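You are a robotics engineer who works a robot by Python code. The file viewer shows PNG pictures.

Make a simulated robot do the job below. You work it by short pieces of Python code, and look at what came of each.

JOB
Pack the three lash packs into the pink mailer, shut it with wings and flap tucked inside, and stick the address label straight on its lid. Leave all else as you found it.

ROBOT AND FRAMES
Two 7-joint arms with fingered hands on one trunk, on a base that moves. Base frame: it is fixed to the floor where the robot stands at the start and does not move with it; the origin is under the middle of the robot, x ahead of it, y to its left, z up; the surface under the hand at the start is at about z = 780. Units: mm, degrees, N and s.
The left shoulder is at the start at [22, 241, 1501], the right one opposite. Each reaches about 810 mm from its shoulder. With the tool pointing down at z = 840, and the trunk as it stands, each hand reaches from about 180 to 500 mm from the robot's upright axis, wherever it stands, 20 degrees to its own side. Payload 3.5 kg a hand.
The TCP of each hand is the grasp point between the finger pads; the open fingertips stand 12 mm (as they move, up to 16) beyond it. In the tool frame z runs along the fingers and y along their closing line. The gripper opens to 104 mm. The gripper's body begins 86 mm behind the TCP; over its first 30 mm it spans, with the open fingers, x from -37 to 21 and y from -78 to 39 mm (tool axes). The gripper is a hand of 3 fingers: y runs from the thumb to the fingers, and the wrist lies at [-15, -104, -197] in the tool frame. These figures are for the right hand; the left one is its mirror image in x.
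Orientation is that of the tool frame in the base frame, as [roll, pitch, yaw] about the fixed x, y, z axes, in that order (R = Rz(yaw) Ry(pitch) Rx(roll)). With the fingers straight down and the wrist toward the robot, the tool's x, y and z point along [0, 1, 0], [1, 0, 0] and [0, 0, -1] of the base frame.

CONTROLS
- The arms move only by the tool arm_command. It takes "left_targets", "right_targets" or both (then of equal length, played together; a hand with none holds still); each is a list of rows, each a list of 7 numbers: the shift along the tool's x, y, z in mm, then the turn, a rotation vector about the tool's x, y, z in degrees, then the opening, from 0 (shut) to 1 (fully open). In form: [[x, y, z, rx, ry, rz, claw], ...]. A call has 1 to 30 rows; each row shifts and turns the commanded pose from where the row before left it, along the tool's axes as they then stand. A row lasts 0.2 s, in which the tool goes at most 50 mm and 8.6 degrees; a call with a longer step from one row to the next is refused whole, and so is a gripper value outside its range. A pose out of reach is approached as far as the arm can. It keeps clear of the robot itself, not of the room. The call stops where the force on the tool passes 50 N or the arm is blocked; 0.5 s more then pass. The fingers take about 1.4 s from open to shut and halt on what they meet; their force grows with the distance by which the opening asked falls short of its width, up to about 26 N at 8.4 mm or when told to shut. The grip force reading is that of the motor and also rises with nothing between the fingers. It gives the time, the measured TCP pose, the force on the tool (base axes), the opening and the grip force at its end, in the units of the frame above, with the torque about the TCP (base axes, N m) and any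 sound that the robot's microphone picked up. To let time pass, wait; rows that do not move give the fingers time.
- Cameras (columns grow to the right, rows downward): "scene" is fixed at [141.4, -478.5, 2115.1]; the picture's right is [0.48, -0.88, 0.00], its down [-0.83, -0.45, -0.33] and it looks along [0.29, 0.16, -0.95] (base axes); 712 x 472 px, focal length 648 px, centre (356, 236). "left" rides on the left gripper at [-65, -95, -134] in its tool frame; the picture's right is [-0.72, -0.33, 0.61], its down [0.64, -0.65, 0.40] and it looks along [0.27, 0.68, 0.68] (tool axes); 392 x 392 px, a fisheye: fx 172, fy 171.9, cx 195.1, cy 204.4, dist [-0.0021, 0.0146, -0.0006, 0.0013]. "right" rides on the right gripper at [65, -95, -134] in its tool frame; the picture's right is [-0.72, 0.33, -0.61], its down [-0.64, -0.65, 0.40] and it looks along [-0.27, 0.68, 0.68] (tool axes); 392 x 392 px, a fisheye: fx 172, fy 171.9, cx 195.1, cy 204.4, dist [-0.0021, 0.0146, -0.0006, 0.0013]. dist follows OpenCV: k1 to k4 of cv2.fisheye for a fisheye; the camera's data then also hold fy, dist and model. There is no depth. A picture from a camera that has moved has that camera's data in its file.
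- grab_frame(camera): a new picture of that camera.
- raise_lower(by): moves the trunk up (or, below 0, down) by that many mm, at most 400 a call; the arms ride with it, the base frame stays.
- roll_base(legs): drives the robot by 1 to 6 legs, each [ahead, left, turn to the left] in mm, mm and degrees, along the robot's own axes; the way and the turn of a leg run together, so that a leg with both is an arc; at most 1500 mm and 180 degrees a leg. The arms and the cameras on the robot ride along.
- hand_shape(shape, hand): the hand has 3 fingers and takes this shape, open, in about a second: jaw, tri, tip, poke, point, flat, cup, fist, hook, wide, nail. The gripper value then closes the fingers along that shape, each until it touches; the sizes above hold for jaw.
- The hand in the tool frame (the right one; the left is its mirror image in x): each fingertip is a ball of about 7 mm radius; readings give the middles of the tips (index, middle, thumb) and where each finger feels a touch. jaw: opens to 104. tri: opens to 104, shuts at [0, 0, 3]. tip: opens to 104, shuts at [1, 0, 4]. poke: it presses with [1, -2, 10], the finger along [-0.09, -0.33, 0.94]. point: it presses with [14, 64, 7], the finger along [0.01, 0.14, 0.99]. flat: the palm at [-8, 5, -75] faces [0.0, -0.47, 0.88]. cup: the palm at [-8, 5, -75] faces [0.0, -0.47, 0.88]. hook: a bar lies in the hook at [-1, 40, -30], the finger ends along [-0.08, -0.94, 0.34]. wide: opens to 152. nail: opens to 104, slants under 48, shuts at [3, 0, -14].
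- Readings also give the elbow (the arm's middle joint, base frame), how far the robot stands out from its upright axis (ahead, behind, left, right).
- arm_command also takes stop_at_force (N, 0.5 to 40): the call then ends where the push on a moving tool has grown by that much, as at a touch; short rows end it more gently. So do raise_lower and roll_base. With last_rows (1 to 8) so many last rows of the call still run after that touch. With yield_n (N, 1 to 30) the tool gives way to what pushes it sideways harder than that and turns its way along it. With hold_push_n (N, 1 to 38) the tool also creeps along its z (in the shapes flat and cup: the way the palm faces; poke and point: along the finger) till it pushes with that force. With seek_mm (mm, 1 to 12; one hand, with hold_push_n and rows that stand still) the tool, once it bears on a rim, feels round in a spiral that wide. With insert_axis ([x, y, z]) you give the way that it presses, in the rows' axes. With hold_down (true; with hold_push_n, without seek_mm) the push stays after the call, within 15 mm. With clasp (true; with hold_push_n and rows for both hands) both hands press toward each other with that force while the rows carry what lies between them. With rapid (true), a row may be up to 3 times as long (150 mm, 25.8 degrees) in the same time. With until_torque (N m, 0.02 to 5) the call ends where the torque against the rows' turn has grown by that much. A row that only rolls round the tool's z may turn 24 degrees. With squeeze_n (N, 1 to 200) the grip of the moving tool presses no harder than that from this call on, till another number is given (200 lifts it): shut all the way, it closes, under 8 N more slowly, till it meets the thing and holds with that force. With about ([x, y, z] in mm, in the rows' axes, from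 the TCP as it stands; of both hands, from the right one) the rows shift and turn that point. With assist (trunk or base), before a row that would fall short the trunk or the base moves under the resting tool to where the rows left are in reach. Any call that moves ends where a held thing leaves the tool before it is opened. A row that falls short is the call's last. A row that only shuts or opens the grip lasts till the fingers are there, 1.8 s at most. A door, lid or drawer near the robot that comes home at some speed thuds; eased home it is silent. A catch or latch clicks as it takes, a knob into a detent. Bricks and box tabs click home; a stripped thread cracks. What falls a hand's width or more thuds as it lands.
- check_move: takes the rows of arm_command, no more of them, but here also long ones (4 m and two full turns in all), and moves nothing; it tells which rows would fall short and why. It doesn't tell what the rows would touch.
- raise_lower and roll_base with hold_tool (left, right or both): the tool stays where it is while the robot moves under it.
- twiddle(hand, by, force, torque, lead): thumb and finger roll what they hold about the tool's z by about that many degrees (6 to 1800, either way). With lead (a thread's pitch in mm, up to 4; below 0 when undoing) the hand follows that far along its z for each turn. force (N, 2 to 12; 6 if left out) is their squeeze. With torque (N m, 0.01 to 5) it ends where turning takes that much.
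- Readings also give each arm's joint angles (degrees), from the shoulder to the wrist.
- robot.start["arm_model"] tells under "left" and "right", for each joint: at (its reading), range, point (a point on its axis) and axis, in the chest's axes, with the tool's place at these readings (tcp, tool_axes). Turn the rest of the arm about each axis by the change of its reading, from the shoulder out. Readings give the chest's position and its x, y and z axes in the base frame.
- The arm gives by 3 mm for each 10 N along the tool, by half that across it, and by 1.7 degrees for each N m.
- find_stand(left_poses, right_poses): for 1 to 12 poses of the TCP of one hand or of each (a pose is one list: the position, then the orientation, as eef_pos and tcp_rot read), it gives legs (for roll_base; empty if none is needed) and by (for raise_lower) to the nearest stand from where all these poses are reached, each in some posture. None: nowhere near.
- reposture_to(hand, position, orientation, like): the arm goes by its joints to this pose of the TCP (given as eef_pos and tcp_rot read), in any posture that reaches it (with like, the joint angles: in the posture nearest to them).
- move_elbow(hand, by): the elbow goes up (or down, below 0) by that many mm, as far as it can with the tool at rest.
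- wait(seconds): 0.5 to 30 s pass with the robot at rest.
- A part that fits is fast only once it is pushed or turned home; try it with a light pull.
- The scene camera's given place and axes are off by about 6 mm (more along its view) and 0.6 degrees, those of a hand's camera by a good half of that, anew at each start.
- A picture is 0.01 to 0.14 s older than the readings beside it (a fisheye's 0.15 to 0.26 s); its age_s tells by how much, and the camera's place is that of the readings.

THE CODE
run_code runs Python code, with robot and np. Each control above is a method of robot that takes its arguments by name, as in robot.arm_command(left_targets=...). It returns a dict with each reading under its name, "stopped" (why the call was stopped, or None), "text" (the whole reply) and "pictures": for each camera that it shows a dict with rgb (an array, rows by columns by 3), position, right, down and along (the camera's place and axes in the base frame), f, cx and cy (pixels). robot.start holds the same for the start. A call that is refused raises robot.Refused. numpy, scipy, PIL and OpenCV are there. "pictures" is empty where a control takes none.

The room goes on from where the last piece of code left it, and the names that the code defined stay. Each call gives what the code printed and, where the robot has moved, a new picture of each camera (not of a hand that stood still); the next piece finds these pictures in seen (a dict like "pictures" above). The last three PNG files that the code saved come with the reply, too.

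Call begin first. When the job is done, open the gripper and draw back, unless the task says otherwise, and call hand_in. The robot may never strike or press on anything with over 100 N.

Request:
begin()

```text
The code runs in /workdir/runs/start0.
time: 0.0
left_eef_pos: [276.9, -56.9, 1029.8]
left_tcp_rot: [-180.0, 0.0, 90.1]
left_wrist_force: [-0.2, -0.1, -0.6]
left_wrist_torque: [0.03, 0.01, 0.03]
left_finger_gap: 103.8
left_grip_force: 0.0
left_shape: jaw
left_fingertips: [[-6.1, 57.8, 3.1], [11.4, 58.6, 3.8], [0.7, -59.1, 2.1]]
left_joint angles: [10.8, 2.0, -71.3, 99.0, -24.4, -88.2, 70.1]
left_elbow: [87.8, 223.8, 1203.9]
right_eef_pos: [316.9, -440.7, 987.4]
right_tcp_rot: [-180.0, -0.1, 90.1]
right_wrist_force: [-0.9, 0.3, 0.1]
right_wrist_torque: [0.0, -0.01, 0.02]
right_finger_gap: 103.5
right_grip_force: 0.0
right_shape: jaw
right_fingertips: [[6.1, 57.5, 3.2], [-11.3, 59.4, 4.5], [-0.4, -58.9, 1.9]]
right_joint angles: [-23.5, 57.6, -11.9, 97.3, 30.6, -26.0, 29.5]
right_elbow: [-19.7, -491.4, 1337.7]
trunk travel left (down, up): [-595.0, 159.0]
robot x, y, heading: [2.8, 0.7, 0.1]
stands out: [393.0, 240.0, 302.0, 562.0]
chest position: [1.9, 0.2, 1501.0]
chest axes: [[1.0, 0.0, -0.006], [0.0, 1.0, 0.0], [0.006, 0.0, 1.0]]
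at 0 s; pictures: scene, right, left
```

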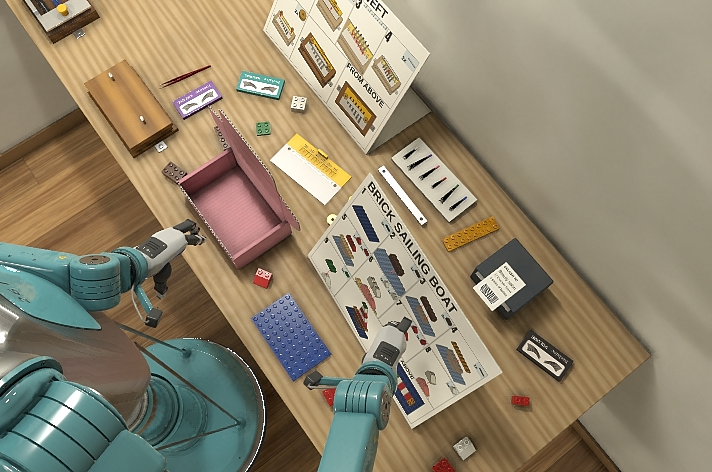

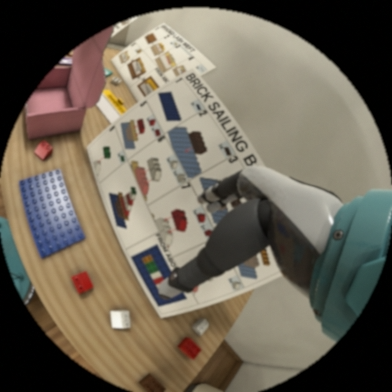

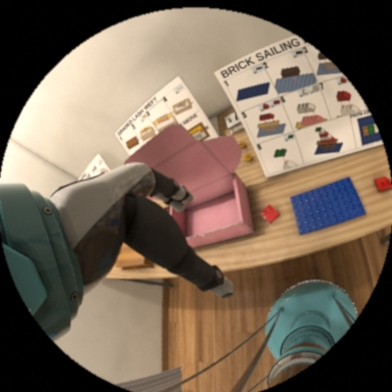

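```python
import numpy as np, cv2
from PIL import Image
S=robot.start
print(S.keys())
for k,p in S['pictures'].items():
    print(k,{a:(b if a!='rgb' else b.shape) for a,b in p.items()})
print(S['arm_model'])
def crop(p,x0,y0,x1,y1,s,name):
    im=Image.fromarray(p['rgb']).crop((x0,y0,x1,y1)).resize((int((x1-x0)*s),int((y1-y0)*s)),Image.BICUBIC)
    im.save(name)
P0=S['pictures']
crop(P0['scene'],140,40,380,300,4,'a.png')
crop(P0['scene'],400,190,660,420,4,'b.png')
crop(P0['left'],100,80,330,280,4,'c.png')
```

```text
dict_keys(['stopped', 'text', 'time', 'left_eef_pos', 'left_tcp_rot', 'left_wrist_force', 'left_wrist_torque', 'left_finger_gap', 'left_grip_force', 'left_shape', 'left_fingertips', 'left_joint angles', 'left_elbow', 'right_eef_pos', 'right_tcp_rot', 'right_wrist_force', 'right_wrist_torque', 'right_finger_gap', 'right_grip_force', 'right_shape', 'right_fingertips', 'right_joint angles', 'right_elbow', 'trunk travel left (down, up)', 'robot x, y, heading', 'stands out', 'chest position', 'chest axes', 'pictures', 'arm_model'])
scene {'position': array([ 141.4, -478.5, 2115.1]), 'right': array([ 0.4779, -0.8784,  0.    ]), 'down': array([-0.8304, -0.4518, -0.326 ]), 'along': array([ 0.2864,  0.1558, -0.9454]), 'f': 648.4, 'cx': 356.0, 'cy': 236.0, 'age_s': 0.016, 'rgb': (472, 712, 3)}
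right {'position': array([ 221.9, -374.7, 1122.6]), 'right': array([ 0.3281, -0.7188,  0.6129]), 'down': array([-0.6525, -0.6416, -0.4032]), 'along': array([ 0.683 , -0.2676, -0.6795]), 'f': 172.0, 'cx': 195.1, 'cy': 204.4, 'fy': 171.9, 'dist': array([-0.0021,  0.0146, -0.0006,  0.0013]), 'model': 'fisheye', 'age_s': 0.185, 'rgb': (392, 392, 3)}
left {'position': array([ 184. , -122.2, 1164.3]), 'right': array([-0.3267, -0.7199, -0.6124]), 'down': array([-0.654 ,  0.6399, -0.4035]), 'along': array([ 0.6823,  0.2687, -0.6799]), 'f': 172.0, 'cx': 195.1, 'cy': 204.4, 'fy': 171.9, 'dist': array([-0.0021,  0.0146, -0.0006,  0.0013]), 'model': 'fisheye', 'age_s': 0.251, 'rgb': (392, 392, 3)}
{'left': {'at': [10.82, 1.98, -71.25, 98.98, -24.37, -88.23, 70.13], 'range': [[-66.0, 170.0], [-23.0, 147.0], [-147.0, 147.0], [2.0, 144.0], [-164.0, 164.0], [-115.0, 115.0], [-172.0, 172.0]], 'point': [[20.0, 173.5, 0.0], [20.0, 240.5, 0.0], [37.0, 243.6, -88.8], [85.8, 223.8, -295.3], [118.3, 136.8, -306.9], [173.0, -41.2, -272.6], [206.3, -41.2, -316.3]], 'axis': [[0.0, -1.0, 0.0], [0.9822, 0.0, 0.1877], [-0.1876, -0.0346, 0.9816], [-0.928, -0.3212, -0.1887], [-0.2886, 0.9402, -0.181], [-0.7481, -0.3395, -0.5702], [-0.6062, -0.0001, 0.7953]], 'slides': [False, False, False, False, False, False, False], 'tcp': [278.5, -56.3, -469.3], 'tool_axes': [[0.0002, 1.0, 0.0003], [1.0, -0.0003, 0.0055], [0.0055, 0.0003, -1.0]]}, 'right': {'at': [-23.47, 57.61, -11.92, 97.25, 30.56, -26.0, 29.48], 'range': [[-66.0, 170.0], [-23.0, 147.0], [-147.0, 147.0], [2.0, 144.0], [-164.0, 164.0], [-115.0, 115.0], [-172.0, 172.0]], 'point': [[20.0, -173.5, 0.0], [20.0, -240.5, 0.0], [0.7, -316.9, -44.5], [-20.6, -492.0, -164.0], [51.9, -496.4, -223.0], [212.5, -455.4, -314.5], [245.9, -455.4, -358.3]], 'axis':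 [[0.0, -1.0, 0.0], [-0.9173, 0.0, 0.3983], [-0.2134, -0.8444, -0.4914], [0.5186, -0.5241, 0.6756], [0.8483, 0.2164, -0.4833], [0.3921, -0.8701, 0.2986], [0.6065, 0.0004, -0.7951]], 'slides': [False, False, False, False, False, False, False], 'tcp': [318.1, -440.3, -511.2], 'tool_axes': [[-0.0009, 1.0, -0.0002], [1.0, 0.0009, 0.0059], [0.0059, -0.0002, -1.0]]}}
at 0 s; pictures: a.png, b.png, c.png
```

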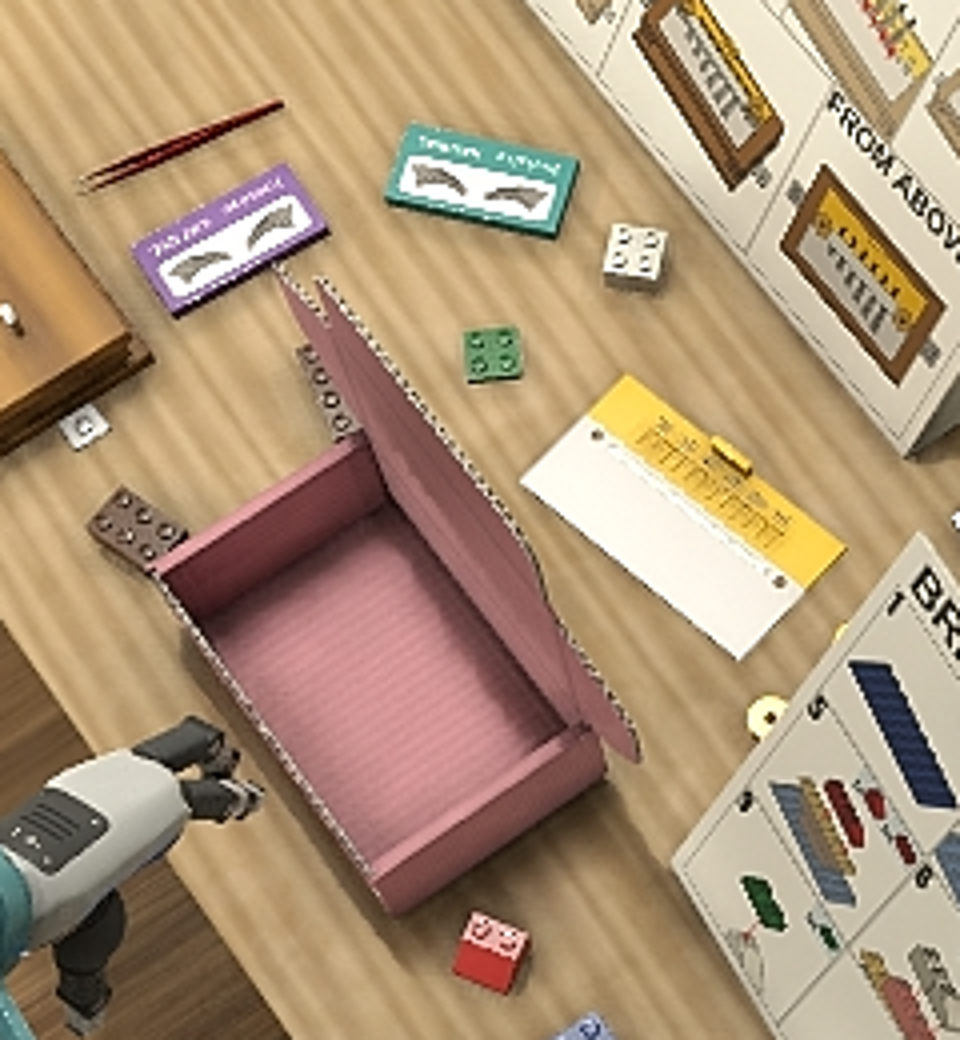

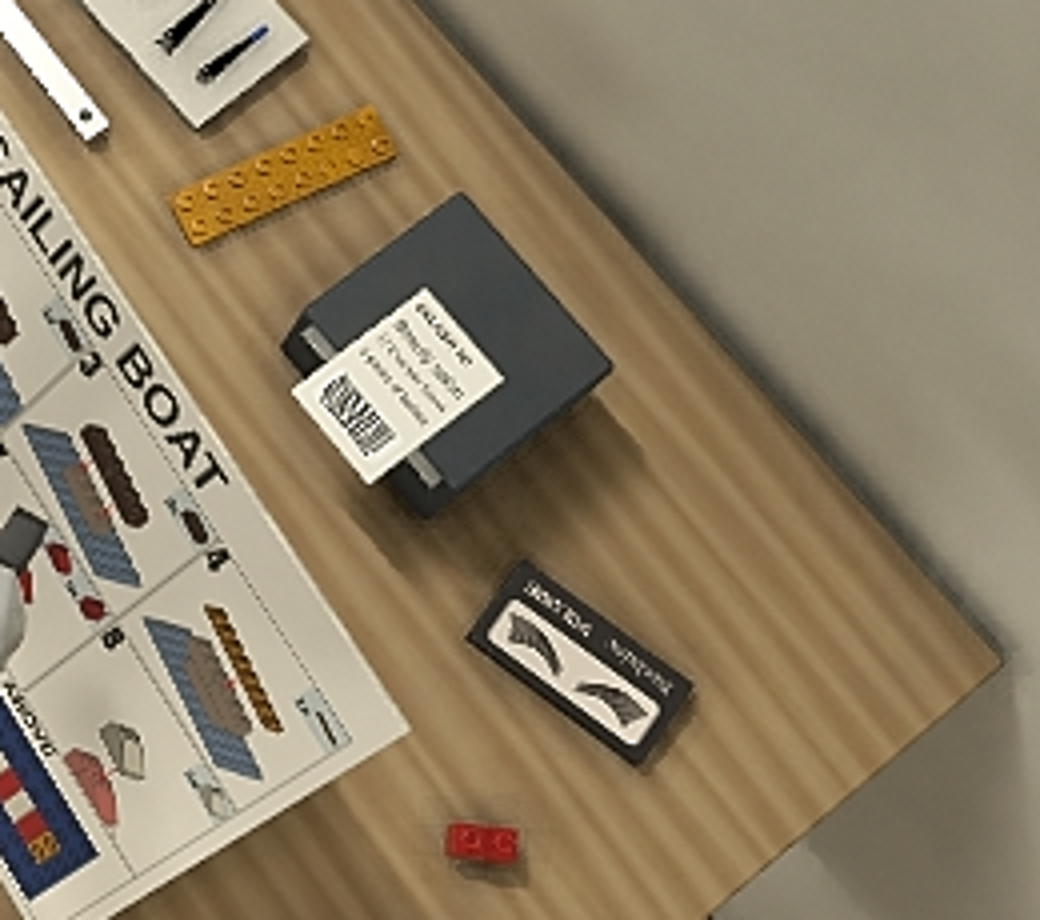

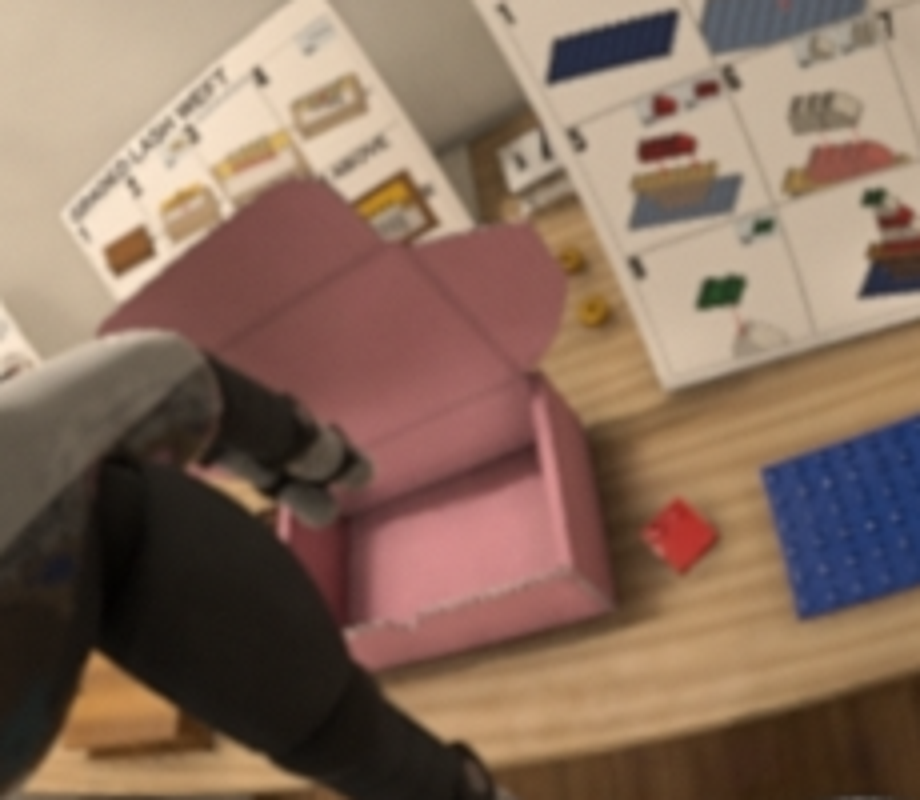

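```python
from scipy.spatial.transform import Rotation as Rot
from PIL import ImageDraw
np.set_printoptions(precision=1,suppress=True,linewidth=160)
def camR(p): return np.array([p['right'],p['down'],p['along']])
def ray(p,u,v):
    if p.get('model')=='fisheye':
        x=(u-p['cx'])/p['f']; y=(v-p['cy'])/p['fy']; td=np.hypot(x,y); t=td; k=p['dist']
        for _ in range(20):
            t=td/(1+k[0]*t**2+k[1]*t**4+k[2]*t**6+k[3]*t**8)
        d=np.array([np.sin(t)*x/max(td,1e-9),np.sin(t)*y/max(td,1e-9),np.cos(t)])
    else:
        d=np.array([(u-p['cx'])/p['f'],(v-p['cy'])/p['f'],1.])
    d=camR(p).T@d
    return d/np.linalg.norm(d)
def proj(p,X):
    X=np.asarray(X,float); c=(X-p['position'])@camR(p).T
    if p.get('model')=='fisheye':
        r=np.hypot(c[...,0],c[...,1]); t=np.arctan2(r,c[...,2]); k=p['dist']
        td=t*(1+k[0]*t**2+k[1]*t**4+k[2]*t**6+k[3]*t**8)
        s=td/np.maximum(r,1e-9)
        return np.stack([p['cx']+p['f']*s*c[...,0],p['cy']+p['fy']*s*c[...,1]],-1)
    return np.stack([p['cx']+p['f']*c[...,0]/c[...,2],p['cy']+p['f']*c[...,1]/c[...,2]],-1)
def onz(p,u,v,z):
    d=ray(p,u,v); return p['position']+d*(z-p['position'][2])/d[2]
def tri(obs):
    A=np.zeros((3,3));b=np.zeros(3)
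    for p,u,v in obs:
        d=ray(p,u,v);M=np.eye(3)-np.outer(d,d);A+=M;b+=M@p['position']
    X=np.linalg.solve(A,b)
    return X,[np.round(proj(p,X)-[u,v],1) for p,u,v in obs]
def ortho(p,x0,x1,y0,y1,z,s,name=None,grid=50):
    # picture: up=+x, left=+y
    xs=x1-np.arange(int((x1-x0)*s))/s; ys=y1-np.arange(int((y1-y0)*s))/s
    X,Y=np.meshgrid(xs,ys,indexing='ij')
    uv=proj(p,np.stack([X,Y,np.full_like(X,z)],-1)).astype(np.float32)
    im=cv2.remap(p['rgb'],uv[...,0],uv[...,1],cv2.INTER_CUBIC)
    im=Image.fromarray(im);d=ImageDraw.Draw(im,'RGBA')
    if grid:
        for x in range(int(np.ceil(x0/grid))*grid,int(x1)+1,grid):
            d.line([(0,(x1-x)*s),(im.width,(x1-x)*s)],fill=(0,255,255,70));d.text((2,(x1-x)*s),str(x),fill=(0,0,255))
        for y in range(int(np.ceil(y0/grid))*grid,int(y1)+1,grid):
            d.line([((y1-y)*s,0),((y1-y)*s,im.height)],fill=(0,255,255,70));d.text(((y1-y)*s+2,2),str(y),fill=(0,0,255))
    if name: im.save(name)
    return im
ortho(P0['scene'],150,950,-1000,600,780,0.9,'a.png',100)
sc=P0['scene']
for n,(u,v) in dict(FL=(152,572),FR=(372,888),BR=(592,727),BL=(362,432)).items():
    print(n,onz(sc,140+u/4,40+v/4,845))
print('bot',onz(sc,140+392/4,40+912/4,780),onz(sc,140+606/4,40+776/4,780))
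L=P0['left']
print(tri([(sc,140+392/4,40+912/4),(L,100+614/4,80+607/4)]))
print(tri([(sc,140+372/4,40+888/4),(L,100+567/4,80+565/4)]))
print(tri([(sc,140+585/4,40+724/4),(L,100+535/4,80+375/4)]))
```

```text
FL [449.8 121.3 845. ]
FR [356.7 -75.2 845. ]
BR [ 486.  -129.4  845. ]
BL [573.5  67.1 845. ]
bot [361.4 -71.1 780. ] [ 482.7 -132.7  780. ]
(array([358.6, -76.4, 795.8]), [array([0.1, 0.2]), array([-0.2,  0. ])])
(array([352.7, -82. , 875.2]), [array([-0.9, -1.2]), array([ 1.5, -0.3])])
(array([ 482.5, -128.6,  857.2]), [array([-0. , -0.1]), array([ 0.1, -0. ])])
at 0 s; pictures: a.png
```

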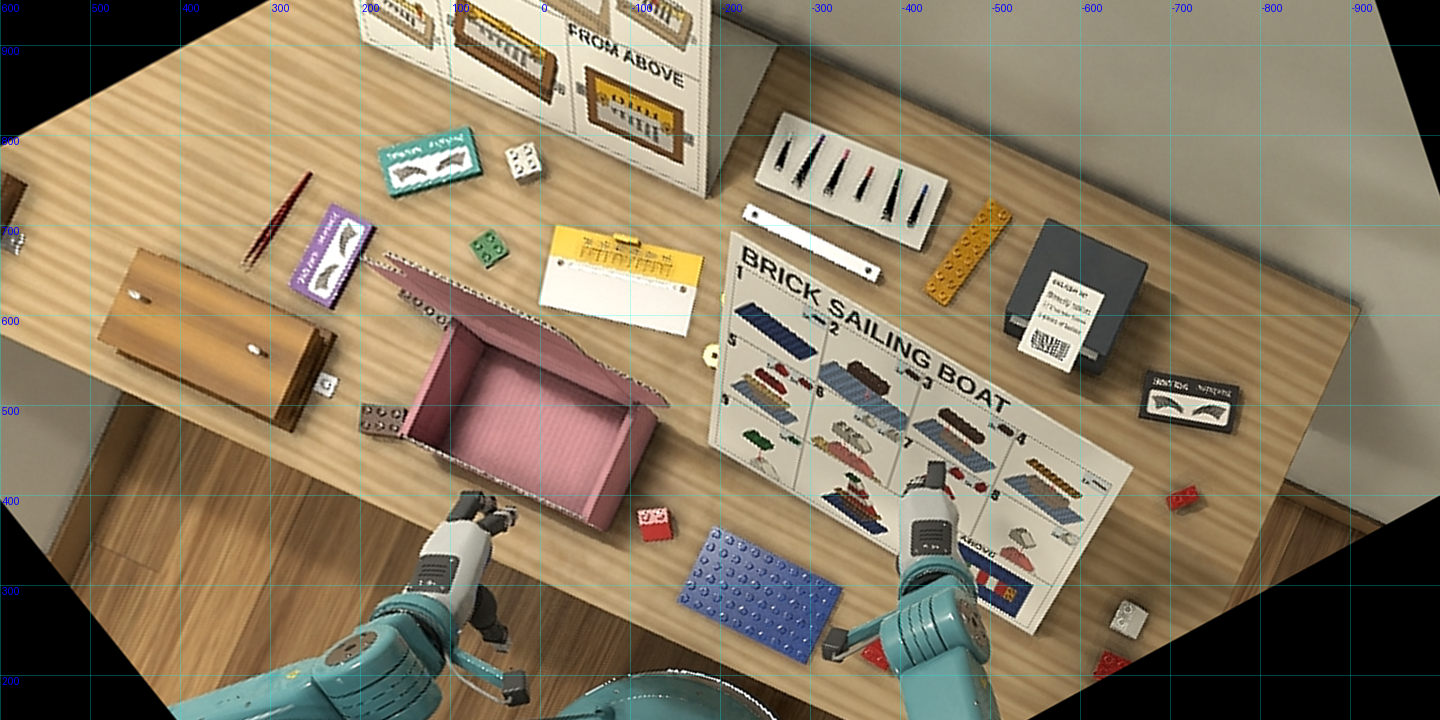

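```python
import time
ST=dict(robot.start)
def upd(r):
    global ST
    for k,v in r.items():
        if k!='pictures': ST[k]=v
    return r
def Rm(rpy): return Rot.from_euler('xyz',rpy,degrees=True).as_matrix()
def rpy(R): return Rot.from_matrix(R).as_euler('xyz',degrees=True)
def pose(h): return np.array(ST[h+'_eef_pos'],float),Rm(ST[h+'_tcp_rot'])
def Rz(a): return Rot.from_euler('z',a,degrees=True).as_matrix()
def Rax(ax,a): ax=np.array(ax,float); return Rot.from_rotvec(ax/np.linalg.norm(ax)*np.radians(a)).as_matrix()
def Ryz(y,z):
    z=np.array(z,float);z/=np.linalg.norm(z);y=np.array(y,float);y=y-z*(y@z);y/=np.linalg.norm(y)
    return np.column_stack([np.cross(y,z),y,z])
def down(a): return Ryz([np.cos(np.radians(a)),np.sin(np.radians(a)),0],[0,0,-1])
GR={'left':1.0,'right':1.0}
def path(p0,R0,wps,step=40,astep=7):
    out=[]
    for (p1,R1) in wps:
        p1=np.array(p1,float)
        if R1 is None: R1=R0
        rv=Rot.from_matrix(R0.T@R1).as_rotvec()
        n=int(max(1,np.ceil(np.linalg.norm(p1-p0)/step),np.ceil(np.degrees(np.linalg.norm(rv))/astep)))
        for i in range(1,n+1):
            out.append((p0+(p1-p0)*i/n,R0@Rot.from_rotvec(rv*i/n).as_matrix()))
        p0,R0=p1,R1
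    return out
def rows_of(p0,R0,ps,g):
    rows=[]
    for p,R in ps:
        rows.append([float(x) for x in list(R0.T@(p-p0))+list(np.degrees(Rot.from_matrix(R0.T@R).as_rotvec()))+[g]])
        p0,R0=p,R
    return rows
def show(h=None):
    for k in ([h] if h else ['left','right']):
        print(k,'p',np.array(ST[k+'_eef_pos']),'rpy',np.array(ST[k+'_tcp_rot']),'F',np.array(ST[k+'_wrist_force']),'gap',ST[k+'_finger_gap'],'gf',ST[k+'_grip_force'],'q',np.array(ST[k+'_joint angles']).round(),'elb',np.array(ST[k+'_elbow']).round())
def go(h,wps,g=None,step=40,astep=7,quiet=False,**kw):
    if g is not None: GR[h]=g
    p0,R0=pose(h)
    rows=rows_of(p0,R0,path(p0,R0,wps,step,astep),GR[h])
    for i in range(0,len(rows),30):
        r=upd(robot.arm_command(**{h+'_targets':rows[i:i+30]},**kw))
        if r['stopped']:
            print('STOPPED',r['stopped']);break
    if not quiet:
        show(h)
        p,R=pose(h);R1=[w[1] for w in wps if w[1] is not None];R1=R1[-1] if R1 else R0
        print('  err',p-np.array(wps[-1][0]),round(np.degrees(Rot.from_matrix(R.T@R1).magnitude()),1), r.get('sound',''))
    return r
def chk(h,wps,step=400,astep=60):
    p0,R0=pose(h)
    rows=rows_of(p0,R0,path(p0,R0,wps,step,astep),GR[h])
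    r=robot.check_move(**{h+'_targets':rows});print(r['text']);return r
def grip(h,g,n=1,**kw):
    GR[h]=g
    r=upd(robot.arm_command(**{h+'_targets':[[0,0,0,0,0,0,g]]*n},**kw));show(h);return r
def snap(c):
    r=robot.grab_frame(camera=c); return r['pictures'][c]
def big(p,name,s=2.5):
    Image.fromarray(p['rgb']).resize((int(p['rgb'].shape[1]*s),int(p['rgb'].shape[0]*s)),Image.BICUBIC).save(name)
def view(p,target,fov=50,n=900,up=(0,0,1),name=None):
    # virtual pinhole camera at the same place, looking at target
    a=np.array(target,float)-p['position'];a/=np.linalg.norm(a)
    r=np.cross(a,np.array(up,float));r/=np.linalg.norm(r);d=np.cross(a,r)
    f=n/2/np.tan(np.radians(fov/2))
    q=dict(position=p['position'],right=r,down=d,along=a,f=f,cx=n/2,cy=n/2)
    U,V=np.meshgrid(np.arange(n),np.arange(n))
    X=p['position']+100*(a+((U-n/2)/f)[...,None]*r+((V-n/2)/f)[...,None]*d)
    uv=proj(p,X).astype(np.float32)
    q['rgb']=cv2.remap(p['rgb'],uv[...,0],uv[...,1],cv2.INTER_CUBIC)
    if name: Image.fromarray(q['rgb']).save(name)
    return q
def PP(p,R): return [float(x) for x in list(p)+list(rpy(R))]
print(robot.find_stand(left_poses=[PP([770,120,790],down(10)),PP([665,230,790],down(-25)),PP([460,0,800],down(-25)),PP([460,0,1000],down(-25))])['text'])
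print(robot.find_stand(right_poses=[PP([505,-720,790],down(-10)),PP([505,-720,1000],down(-10))])['text'])
r=robot.find_stand(right_poses=[PP([460,0,800],down(-25))]);print(r)
```

```text
legs: [[75.0, 75.0, 0.0], [0.0, 0.0, -15.0]]
by: -400.0
legs: [[75.0, -150.0, 0.0]]
by: -300.0
{'stopped': None, 'text': 'legs: []\nby: -300.0', 'legs': [], 'by': -300.0, 'pictures': {}}
at 0 s; pictures: scene
```

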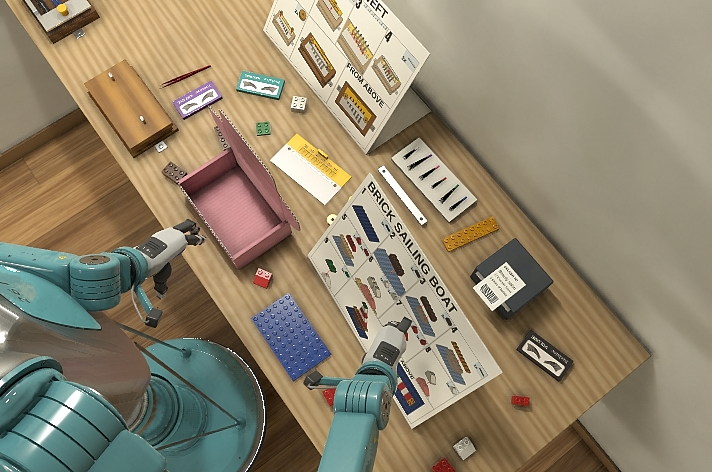

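```python
Rr=P0['right']
print('sign TL',tri([(sc,369,174),(L,213.5,70.5)]))
print('sign BL',tri([(sc,307,255),(L,266.5,177)]))
print('sign BR',tri([(sc,409,428),(Rr,160,316)]))
print('sign2 TR',tri([(sc,432,53),(L,179,76)]))
pl,Rl=pose('left')
r=go('left',[([300,120,1100],down(-25))])
r2=go('right',[([330,-440,1150],None)])
A1=snap('left')
view(A1,[480,0,860],70,name='a.png')
big(snap('right'),'b.png')
```

```text
sign TL (array([ 579.3, -265.7, 1051. ]), [array([-0.6, -0.9]), array([ 0.8, -0.2])])
sign BL (array([ 453.8, -189.5,  796.3]), [array([-0.1, -0.2]), array([0.2, 0. ])])
sign BR (array([ 246.2, -541.2,  799.9]), [array([ 1. , -2.1]), array([-0.9,  1.9])])
sign2 TR (array([ 868.4, -248.7, 1041.4]), [array([-1. , -1.1]), array([ 0.7, -0.3])])
left p [ 300.   121.5 1101.2] rpy [-179.9    0.1   64.9] F [ 0.2  0.4 -0.3] gap 103.8 gf 0.1 q [ 17.  45. -60. 133.  10. -72.  48.] elb [ 102.  436. 1285.]
  err [0.  1.5 1.2] 0.2 
right p [ 331.3 -439.2 1150.7] rpy [-180.    -0.1   90.1] F [ 0.1  0.6 -0.4] gap 103.7 gf 0.1 q [-51.  70.  28. 122.  47. -43.  32.] elb [ -36. -532. 1420.]
  err [1.3 0.8 0.7] 0.0
at 3 s; pictures: scene, right, left, a.png, b.png
```

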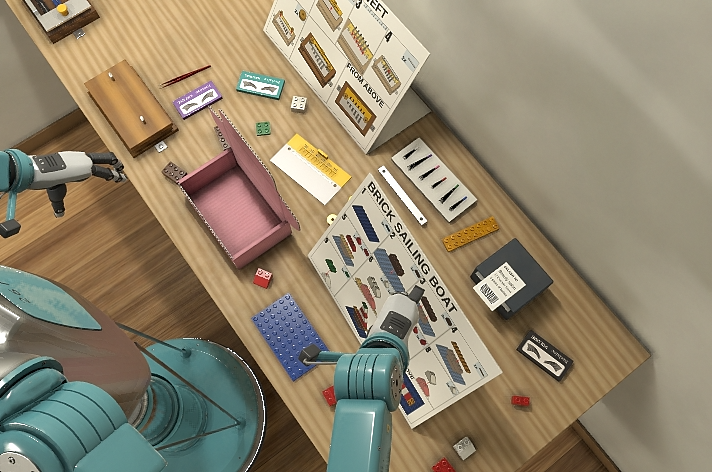

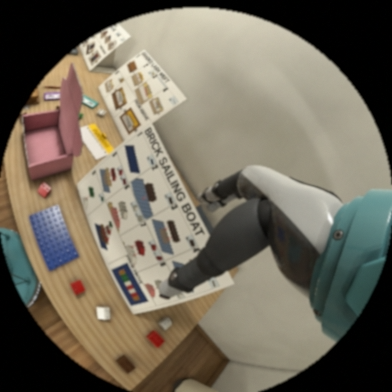

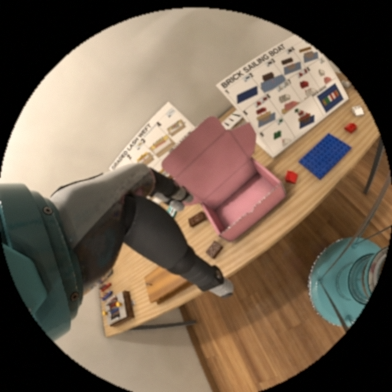

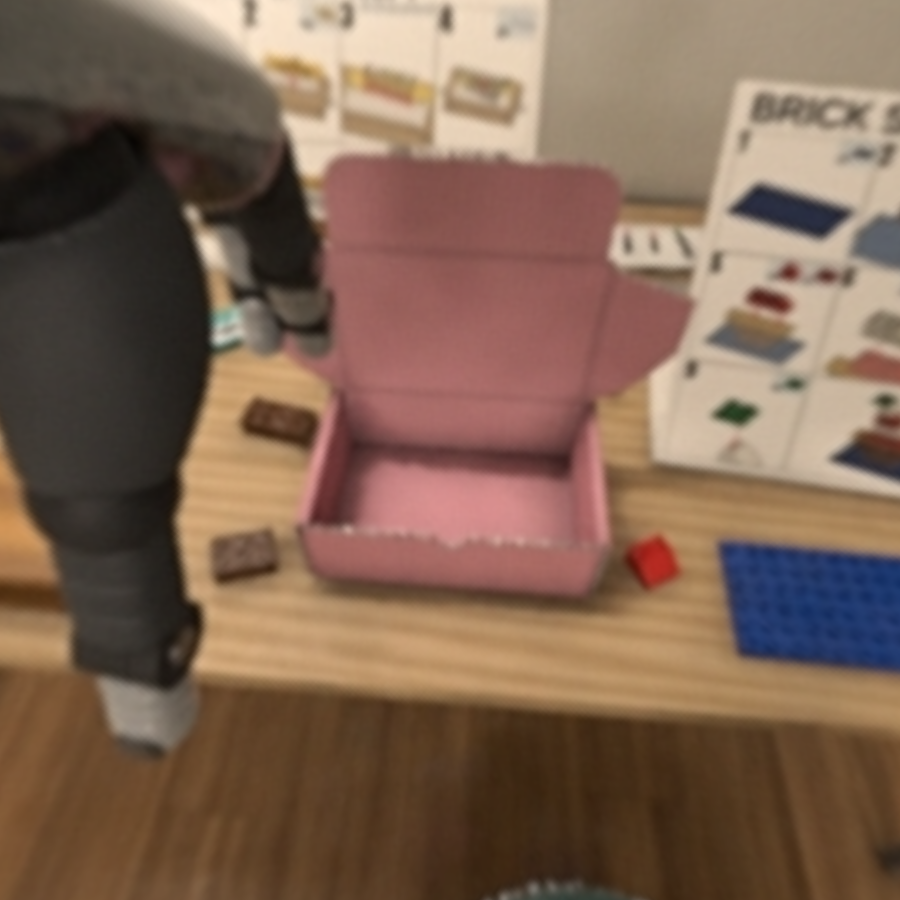

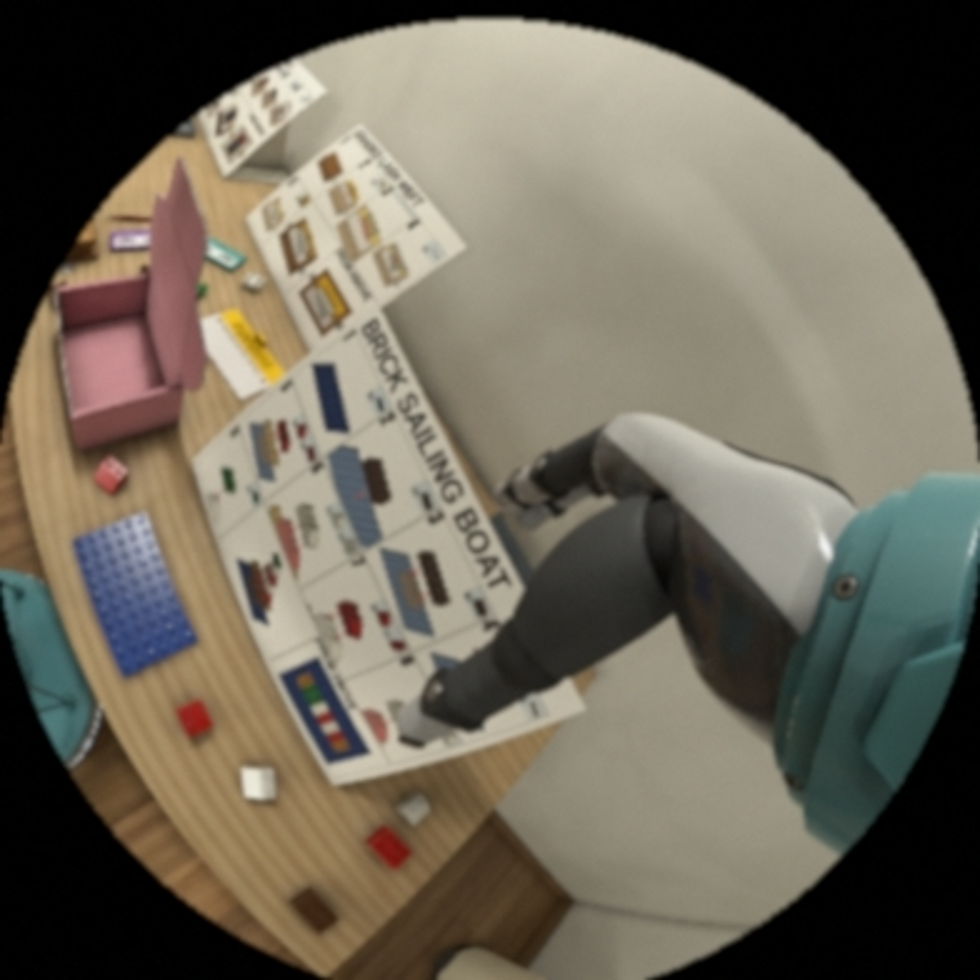

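```python
def rb(): return np.array(ST['robot x, y, heading'],float)
def drive(x,y,h,**kw):
    b=rb(); d=Rz(-b[2])@np.array([x-b[0],y-b[1],0])
    legs=[]
    if np.hypot(d[0],d[1])>3: legs.append([float(d[0]),float(d[1]),0])
    if abs(h-b[2])>0.5: legs.append([0,0,float(h-b[2])])
    r=upd(robot.roll_base(legs=legs,**kw));print(r['stopped'],rb());return r
go('left',[([300,200,1170],None)])
drive(70,180,-25)
print(robot.wait(seconds=0.5)['text'])
```

```text
left p [ 302.4  201.  1168.9] rpy [179.9   0.2  65. ] F [-1.4  1.4 -0.4] gap 103.9 gf 0.0 q [ 19.  66. -49. 144.  27. -66.  47.] elb [  86.  506. 1367.]
  err [ 2.4  1.  -1.1] 0.3 
None [ 64.9 183.2 -25. ]
time: 7.5
left_eef_pos: [426.3, 233.6, 1167.8]
left_tcp_rot: [-179.8, 0.2, 39.9]
left_wrist_force: [0.4, -0.3, 0.3]
left_mean force: [-0.03, -0.22, 0.35]
left_wrist_torque: [0.03, -0.01, -0.01]
left_finger_gap: 103.9
left_grip_force: 0.1
left_shape: jaw
left_fingertips: [[-6.1, 57.8, 3.1], [11.4, 58.6, 3.8], [0.7, -59.1, 2.1]]
left_joint angles: [18.7, 65.5, -49.3, 144.0, 27.4, -66.3, 47.2]
left_elbow: [357.9, 603.5, 1367.6]
right_eef_pos: [179.4, -357.0, 1150.3]
right_tcp_rot: [179.9, 0.0, 64.9]
right_wrist_force: [0.2, 0.5, 0.3]
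right_mean force: [-0.14, 0.06, 0.26]
right_wrist_torque: [0.0, 0.0, -0.02]
right_finger_gap: 103.7
right_grip_force: 0.1
right_shape: jaw
right_fingertips: [[6.1, 57.5, 3.2], [-11.3, 59.4, 4.5], [-0.4, -58.9, 1.9]]
right_joint angles: [-50.9, 70.1, 28.4, 122.0, 47.0, -43.2, 31.7]
right_elbow: [-185.6, -284.3, 1422.6]
trunk travel left (down, up): [-594.0, 161.0]
robot x, y, heading: [64.9, 183.2, -25.1]
stands out: [407.0, 240.0, 574.0, 599.0]
chest position: [68.6, 179.3, 1499.1]
chest axes: [[0.9052, -0.425, -0.0062], [0.425, 0.9052, -0.0001], [0.0056, -0.0025, 1.0]]
at 7 s; pictures: scene, right, left
```

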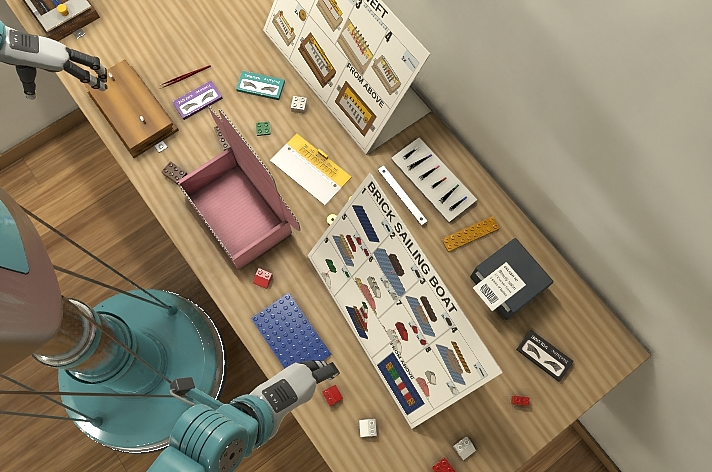

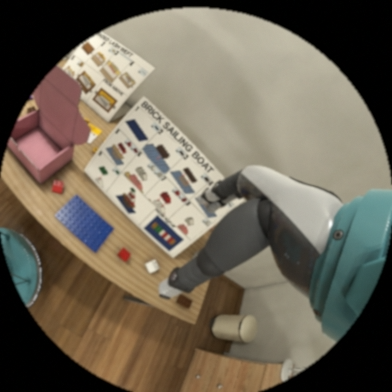

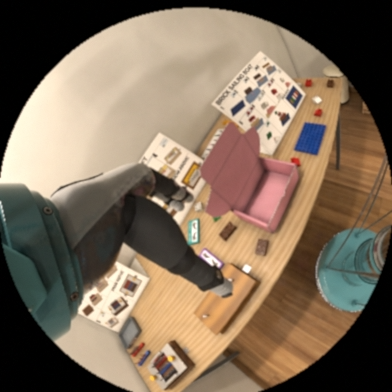

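```python
TH=-25.0
def W(u,v,z): return Rz(TH)@np.array([u,v,z],float)
def UV(X): return Rz(-TH)@np.array(X,float)
A2=seen['left'];B2=seen['right']
chk('left',[(W(450,520,1130),down(-50))])
go('left',[(W(450,520,1130),down(-50))])
go('right',[(W(330,-200,1130),down(0))])
r=upd(robot.raise_lower(by=-120));print(r['stopped']);show();print(ST['chest position'],ST['chest axes'])
A3=snap('left');B3=snap('right')
view(A3,W(530,380,800),80,name='a.png')
view(B3,W(450,193,880),60,name='b.png')
```

```text
every row is in reach
left fingertips at the last pose, as now bent (base frame): [[659.0, 232.0, 1128.0], [673.0, 242.0, 1127.0], [589.0, 326.0, 1129.0]]
left p [ 625.1  279.6 1129. ] rpy [-179.8    0.2   39.9] F [ 0.7 -0.7  1. ] gap 103.9 gf 0.1 q [ 33.  62. -49. 100.  62. -46.   6.] elb [ 393.  581. 1378.]
  err [-2.5 -1.5 -1. ] 0.3 
right p [ 213.5 -320.2 1132. ] rpy [-179.7    0.4   90.1] F [-0.6 -0.2  0.6] gap 103.7 gf 0.0 q [-50.  89.  14. 116.  64. -22.  11.] elb [-124. -330. 1478.]
  err [-1.1  0.5  2. ] 0.5 
None
left p [ 627.6  280.1 1012. ] rpy [-179.9    0.1   39.9] F [1.4 0.2 0.4] gap 103.9 gf 0.0 q [ 27.  60. -38. 101.  60. -50.   4.] elb [ 386.  576. 1242.]
right p [ 214.2 -321.4 1010.7] rpy [-179.6   -0.3   90.1] F [-0.6  0.1  0. ] gap 103.7 gf 0.0 q [-35.  75.  11. 117.  67. -36.  -2.] elb [-153. -306. 1301.]
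[76.3, 177.3, 1379.0] [[0.9047, -0.4249, -0.0304], [0.4251, 0.9051, 0.0], [0.0275, -0.0129, 0.9995]]
at 12 s; pictures: scene, right, left, a.png, b.png
```

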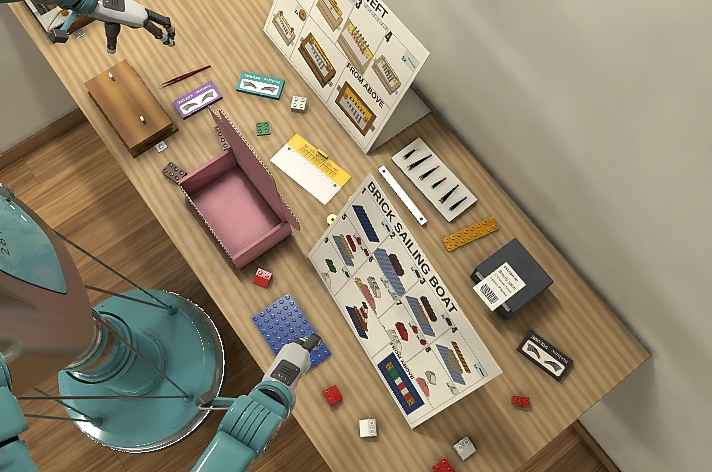

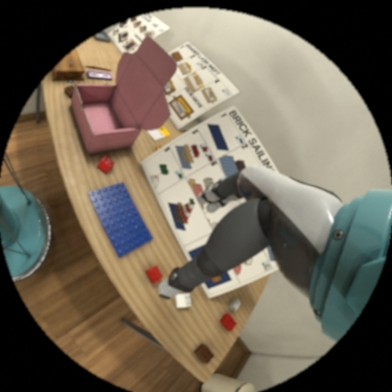

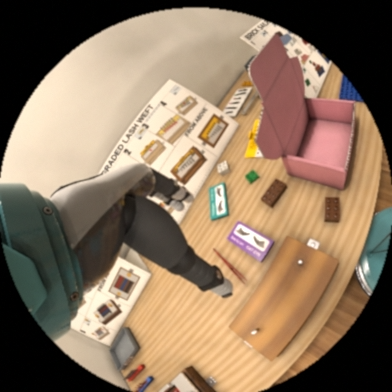

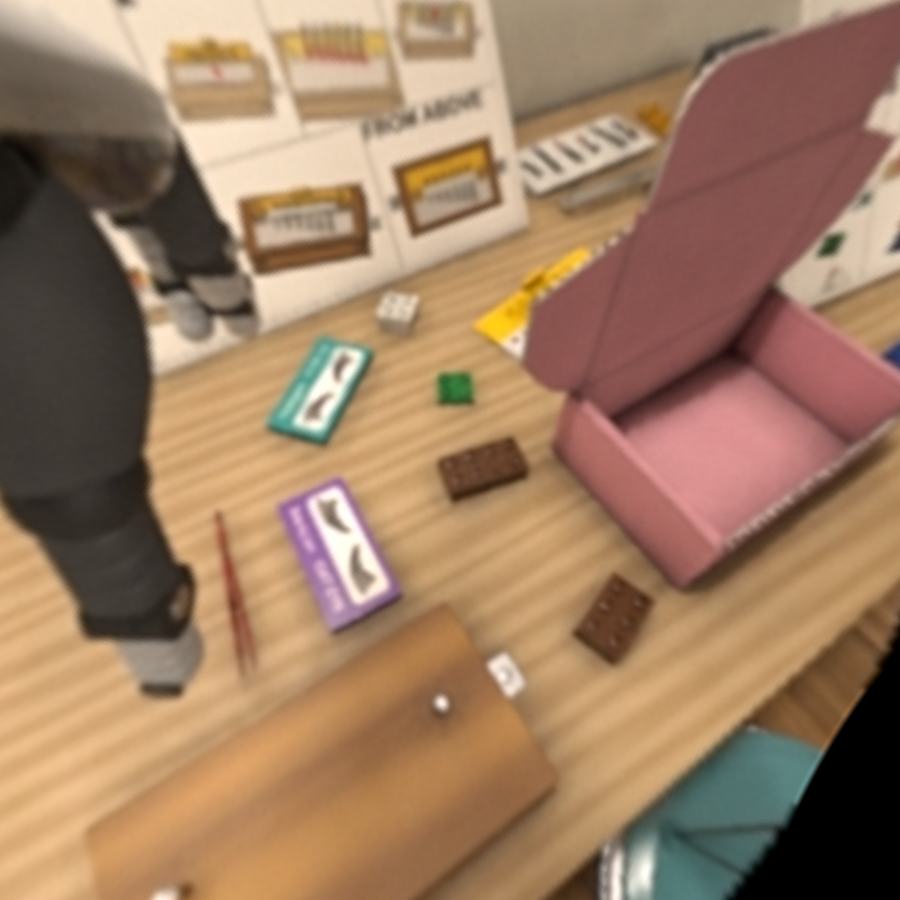

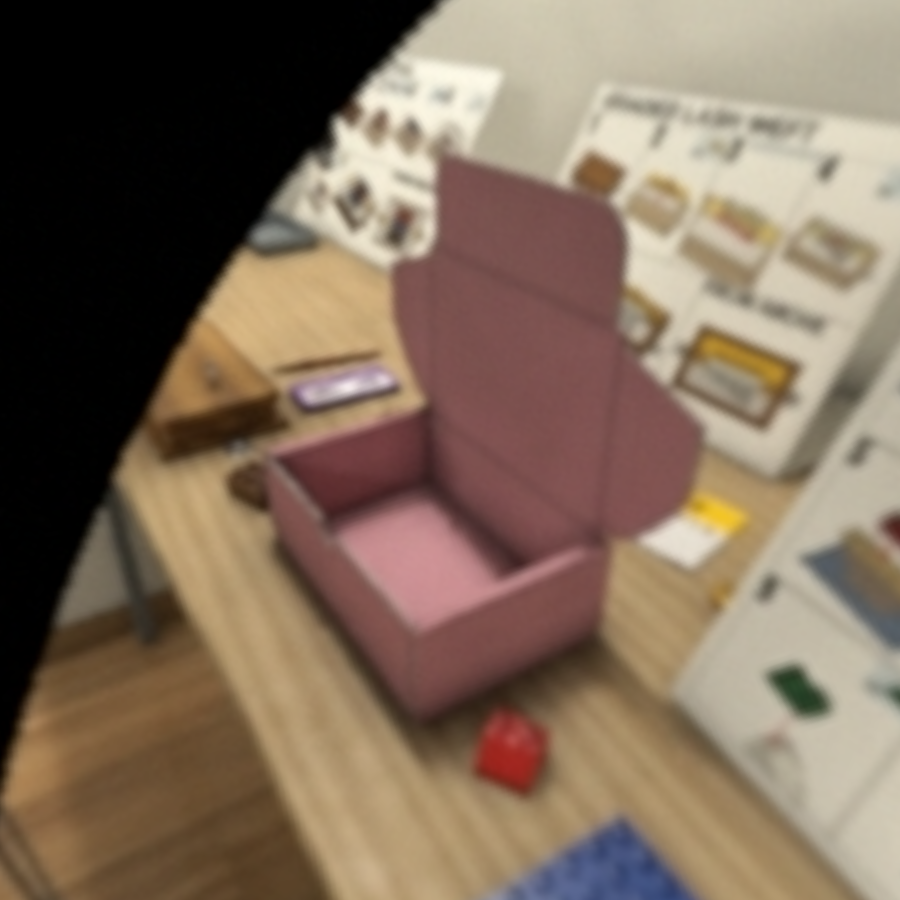

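```python
VA3=view(A3,W(530,380,800),80);VB3=view(B3,W(450,193,880),60);VA1=view(A1,[480,0,860],70)
def scz(u,v): return (sc,140+u/4-0.375,40+v/4-0.375)
def T(n,obs):
    X,e=tri(obs);print(n,'uvz',UV(X),'xyz',X,e);return X
T('FLtop',[(VA3,722,550),(VB3,267,457),(VA1,301,526)])
T('FRtop',[(VB3,417,633),(VA1,609,547)])
T('FRbot',[(VB3,420,718),(VA1,590,597)])
T('FLbot',[(VA3,688,586),(VA1,317,577)])
T('BLtop',[(VA3,574,393),(VB3,428,408),(VA1,338,392)])
T('BRtop',[(VA3,775,288),(VB3,600,545),(VA1,595,400)])
T('lidTL',[(VA3,643,213),(VB3,435,250),(VA1,328,245)])
T('lidTR',[(VA3,868,125),(VB3,618,330),(VA1,610,261)])
T('RwingTip',[(VB3,703,430),(VA1,694,300)])
for n,a,b in [('p1',(279,505),(133,248)),('p2',(341,477),(287,163))]: pass
T('purple far-left',[(VA3,279,505),scz(285,163)])
T('purple far-right',[(VA3,341,477),scz(328,226)])
T('purple near-right',[(VA3,400,594),scz(174,311)])
T('purple near-left',[(VA3,334,628),scz(132,248)])
T('teal 1',[(VA3,268,425),scz(410,123)])
T('teal 2',[(VA3,325,337),scz(579,157)])
T('teal 3',[(VA3,373,347),scz(556,231)])
T('teal 4',[(VA3,323,438),scz(386,196)])
T('FLtop sc',[(VA3,722,550),scz(152,570)])
print(proj(sc,tri([(VA3,722,550),(VB3,267,457),(VA1,301,526)])[0]),scz(152,570)[1:])
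print(proj(sc,tri([(VB3,420,718),(VA1,590,597)])[0]),scz(392,914)[1:])
```

```text
FLtop uvz [359.5 299.7 851.3] xyz [452.4 119.7 851.3] [array([-3.3, -2.6]), array([-0.6, -3.3]), array([1.8, 4.6])]
FRtop uvz [364.3  86.1 850.2] xyz [366.6 -75.9 850.2] [array([ 2.5, -2.8]), array([0.2, 2.9])]
FRbot uvz [363.8  87.7 780.6] xyz [366.8 -74.3 780.6] [array([-0.1,  0.1]), array([-0. , -0.1])]
FLbot uvz [355.4 298.3 791.8] xyz [448.2 120.1 791.8] [array([0. , 0.1]), array([ 0. , -0.1])]
BLtop uvz [495.  300.1 852.3] xyz [575.5  62.8 852.3] [array([-1.6,  1.4]), array([-0.9, -1.8]), array([2.7, 0.4])]
BRtop uvz [495.6  90.1 854.8] xyz [ 487.2 -127.8  854.8] [array([-0.6, -1.6]), array([ 3.4, -5.9]), array([-0.1,  6.8])]
lidTL uvz [496.7 288.6 986.5] xyz [572.1  51.6 986.5] [array([-4. ,  0.3]), array([-0.5, -6.3]), array([4. , 6.5])]
lidTR uvz [497.6 102.3 985.7] xyz [ 494.2 -117.6  985.7] [array([-1.1, -7.1]), array([-2.2, -0.2]), array([0.6, 5.7])]
RwingTip uvz [504.2  39.  955.1] xyz [ 473.4 -177.7  955.1] [array([ 2.9, -4.2]), array([-0.7,  3.6])]
purple far-left uvz [558.6 509.8 791. ] xyz [721.7 225.9 791. ] [array([2.2, 1.3]), array([ 0.2, -0.8])]
purple far-right uvz [556.7 460.  789.5] xyz [699.  181.6 789.5] [array([2.4, 1.6]), array([ 0.3, -0.9])]
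purple near-right uvz [454.4 466.2 786.6] xyz [608.8 230.5 786.6] [array([1.1, 1.1]), array([ 0.3, -0.4])]
purple near-left uvz [456.1 514.  790.2] xyz [630.6 273.  790.2] [array([1.2, 1.1]), array([ 0.3, -0.4])]
teal 1 uvz [632.9 489.5 790.5] xyz [780.4 176.2 790.5] [array([2.2, 1.2]), array([ 0.1, -0.8])]
teal 2 uvz [699.1 408.9 792.5] xyz [806.4  75.1 792.5] [array([1.1, 0.7]), array([ 0.1, -0.5])]
teal 3 uvz [661.7 376.8 793.2] xyz [759.   61.9 793.2] [array([2.9, 1.9]), array([ 0.3, -1.3])]
teal 4 uvz [595.2 456.3 791.6] xyz [732.3 162.1 791.6] [array([3.3, 2.1]), array([ 0.3, -1.3])]
FLtop sc uvz [357.  299.1 851. ] xyz [449.9 120.2 851. ] [array([0.4, 0.4]), array([ 0.1, -0.1])]
[178.6 181.1] (177.625, 182.125)
[240.6 266.5] (237.625, 268.125)
at 12 s; pictures: none, as the robot has not moved
```

```python
def dn(a): return down(a+TH)
def showuv(h):
    p,R=pose(h);Ru=Rz(-TH)@R
    tips=[UV(p+R@np.array(t)) for t in ST[h+'_fingertips']]
    print(h,'uv',UV(p),'y',(Ru[:,1]*100).round(),'z',(Ru[:,2]*100).round(),'tips',*tips,'elb',UV(ST[h+'_elbow']).round(),'Fuv',UV(ST[h+'_wrist_force']))
r=upd(robot.raise_lower(by=-80));print(r['stopped']);show()
chk('left',[(W(506,490,930),dn(-93)),(W(506,488,794),dn(-93))])
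go('left',[(W(506,490,930),dn(-93)),(W(506,488,860),dn(-93))],g=0.7)
print(ST['left_fingertips']);showuv('left')
A4=snap('left');V4=view(A4,W(520,470,790),80,name='a.png')
```

```text
None
left p [626.2 280.6 931.6] rpy [-179.9    0.1   39.9] F [ 0.   0.2 -0.2] gap 103.9 gf 0.1 q [ 23.  60. -32. 104.  58. -51.   4.] elb [ 384.  575. 1154.]
right p [ 214.1 -321.   929.9] rpy [-179.6   -0.2   90.1] F [-0.8 -0.4 -0.2] gap 103.7 gf 0.0 q [-33.  66.  16. 118.  66. -43.  -7.] elb [-158. -288. 1191.]
left hand would fall short: row 3 (row 3: the arm is stretched; short by 51.0 mm and 0.0 degrees; the last pose is in reach with the trunk moved by -100.0 mm; with assist the robot looks for a place from which the rows are in reach)
left fingertips at the last pose, as now bent (base frame): [[634.0, 180.0, 790.0], [648.0, 171.0, 789.0], [694.0, 281.0, 791.0]]
left p [668.9 226.9 859. ] rpy [-180.    -0.1  -27.8] F [-0.2  0.8 -0.5] gap 71.3 gf 0.0 q [  59.   24.  -44.   23.   87.  -82. -108.] elb [ 478.  370. 1156.]
  err [ 4.1 -1.5 -1. ] 0.2 
[[-6.1, 44.0, 4.4], [11.2, 42.6, 3.7], [0.0, -43.8, 2.4]]
left uv [510.3 488.3 859. ] y [  -5. -100.   -0.] z [   0.   -0. -100.] tips [502.1 444.7 854.6] [519.4 445.2 855.3] [512.5 532.1 856.6] elb [ 276.  537. 1156.] Fuv [-0.5  0.6 -0.5]
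at 17 s; pictures: scene, right, left, a.png
```

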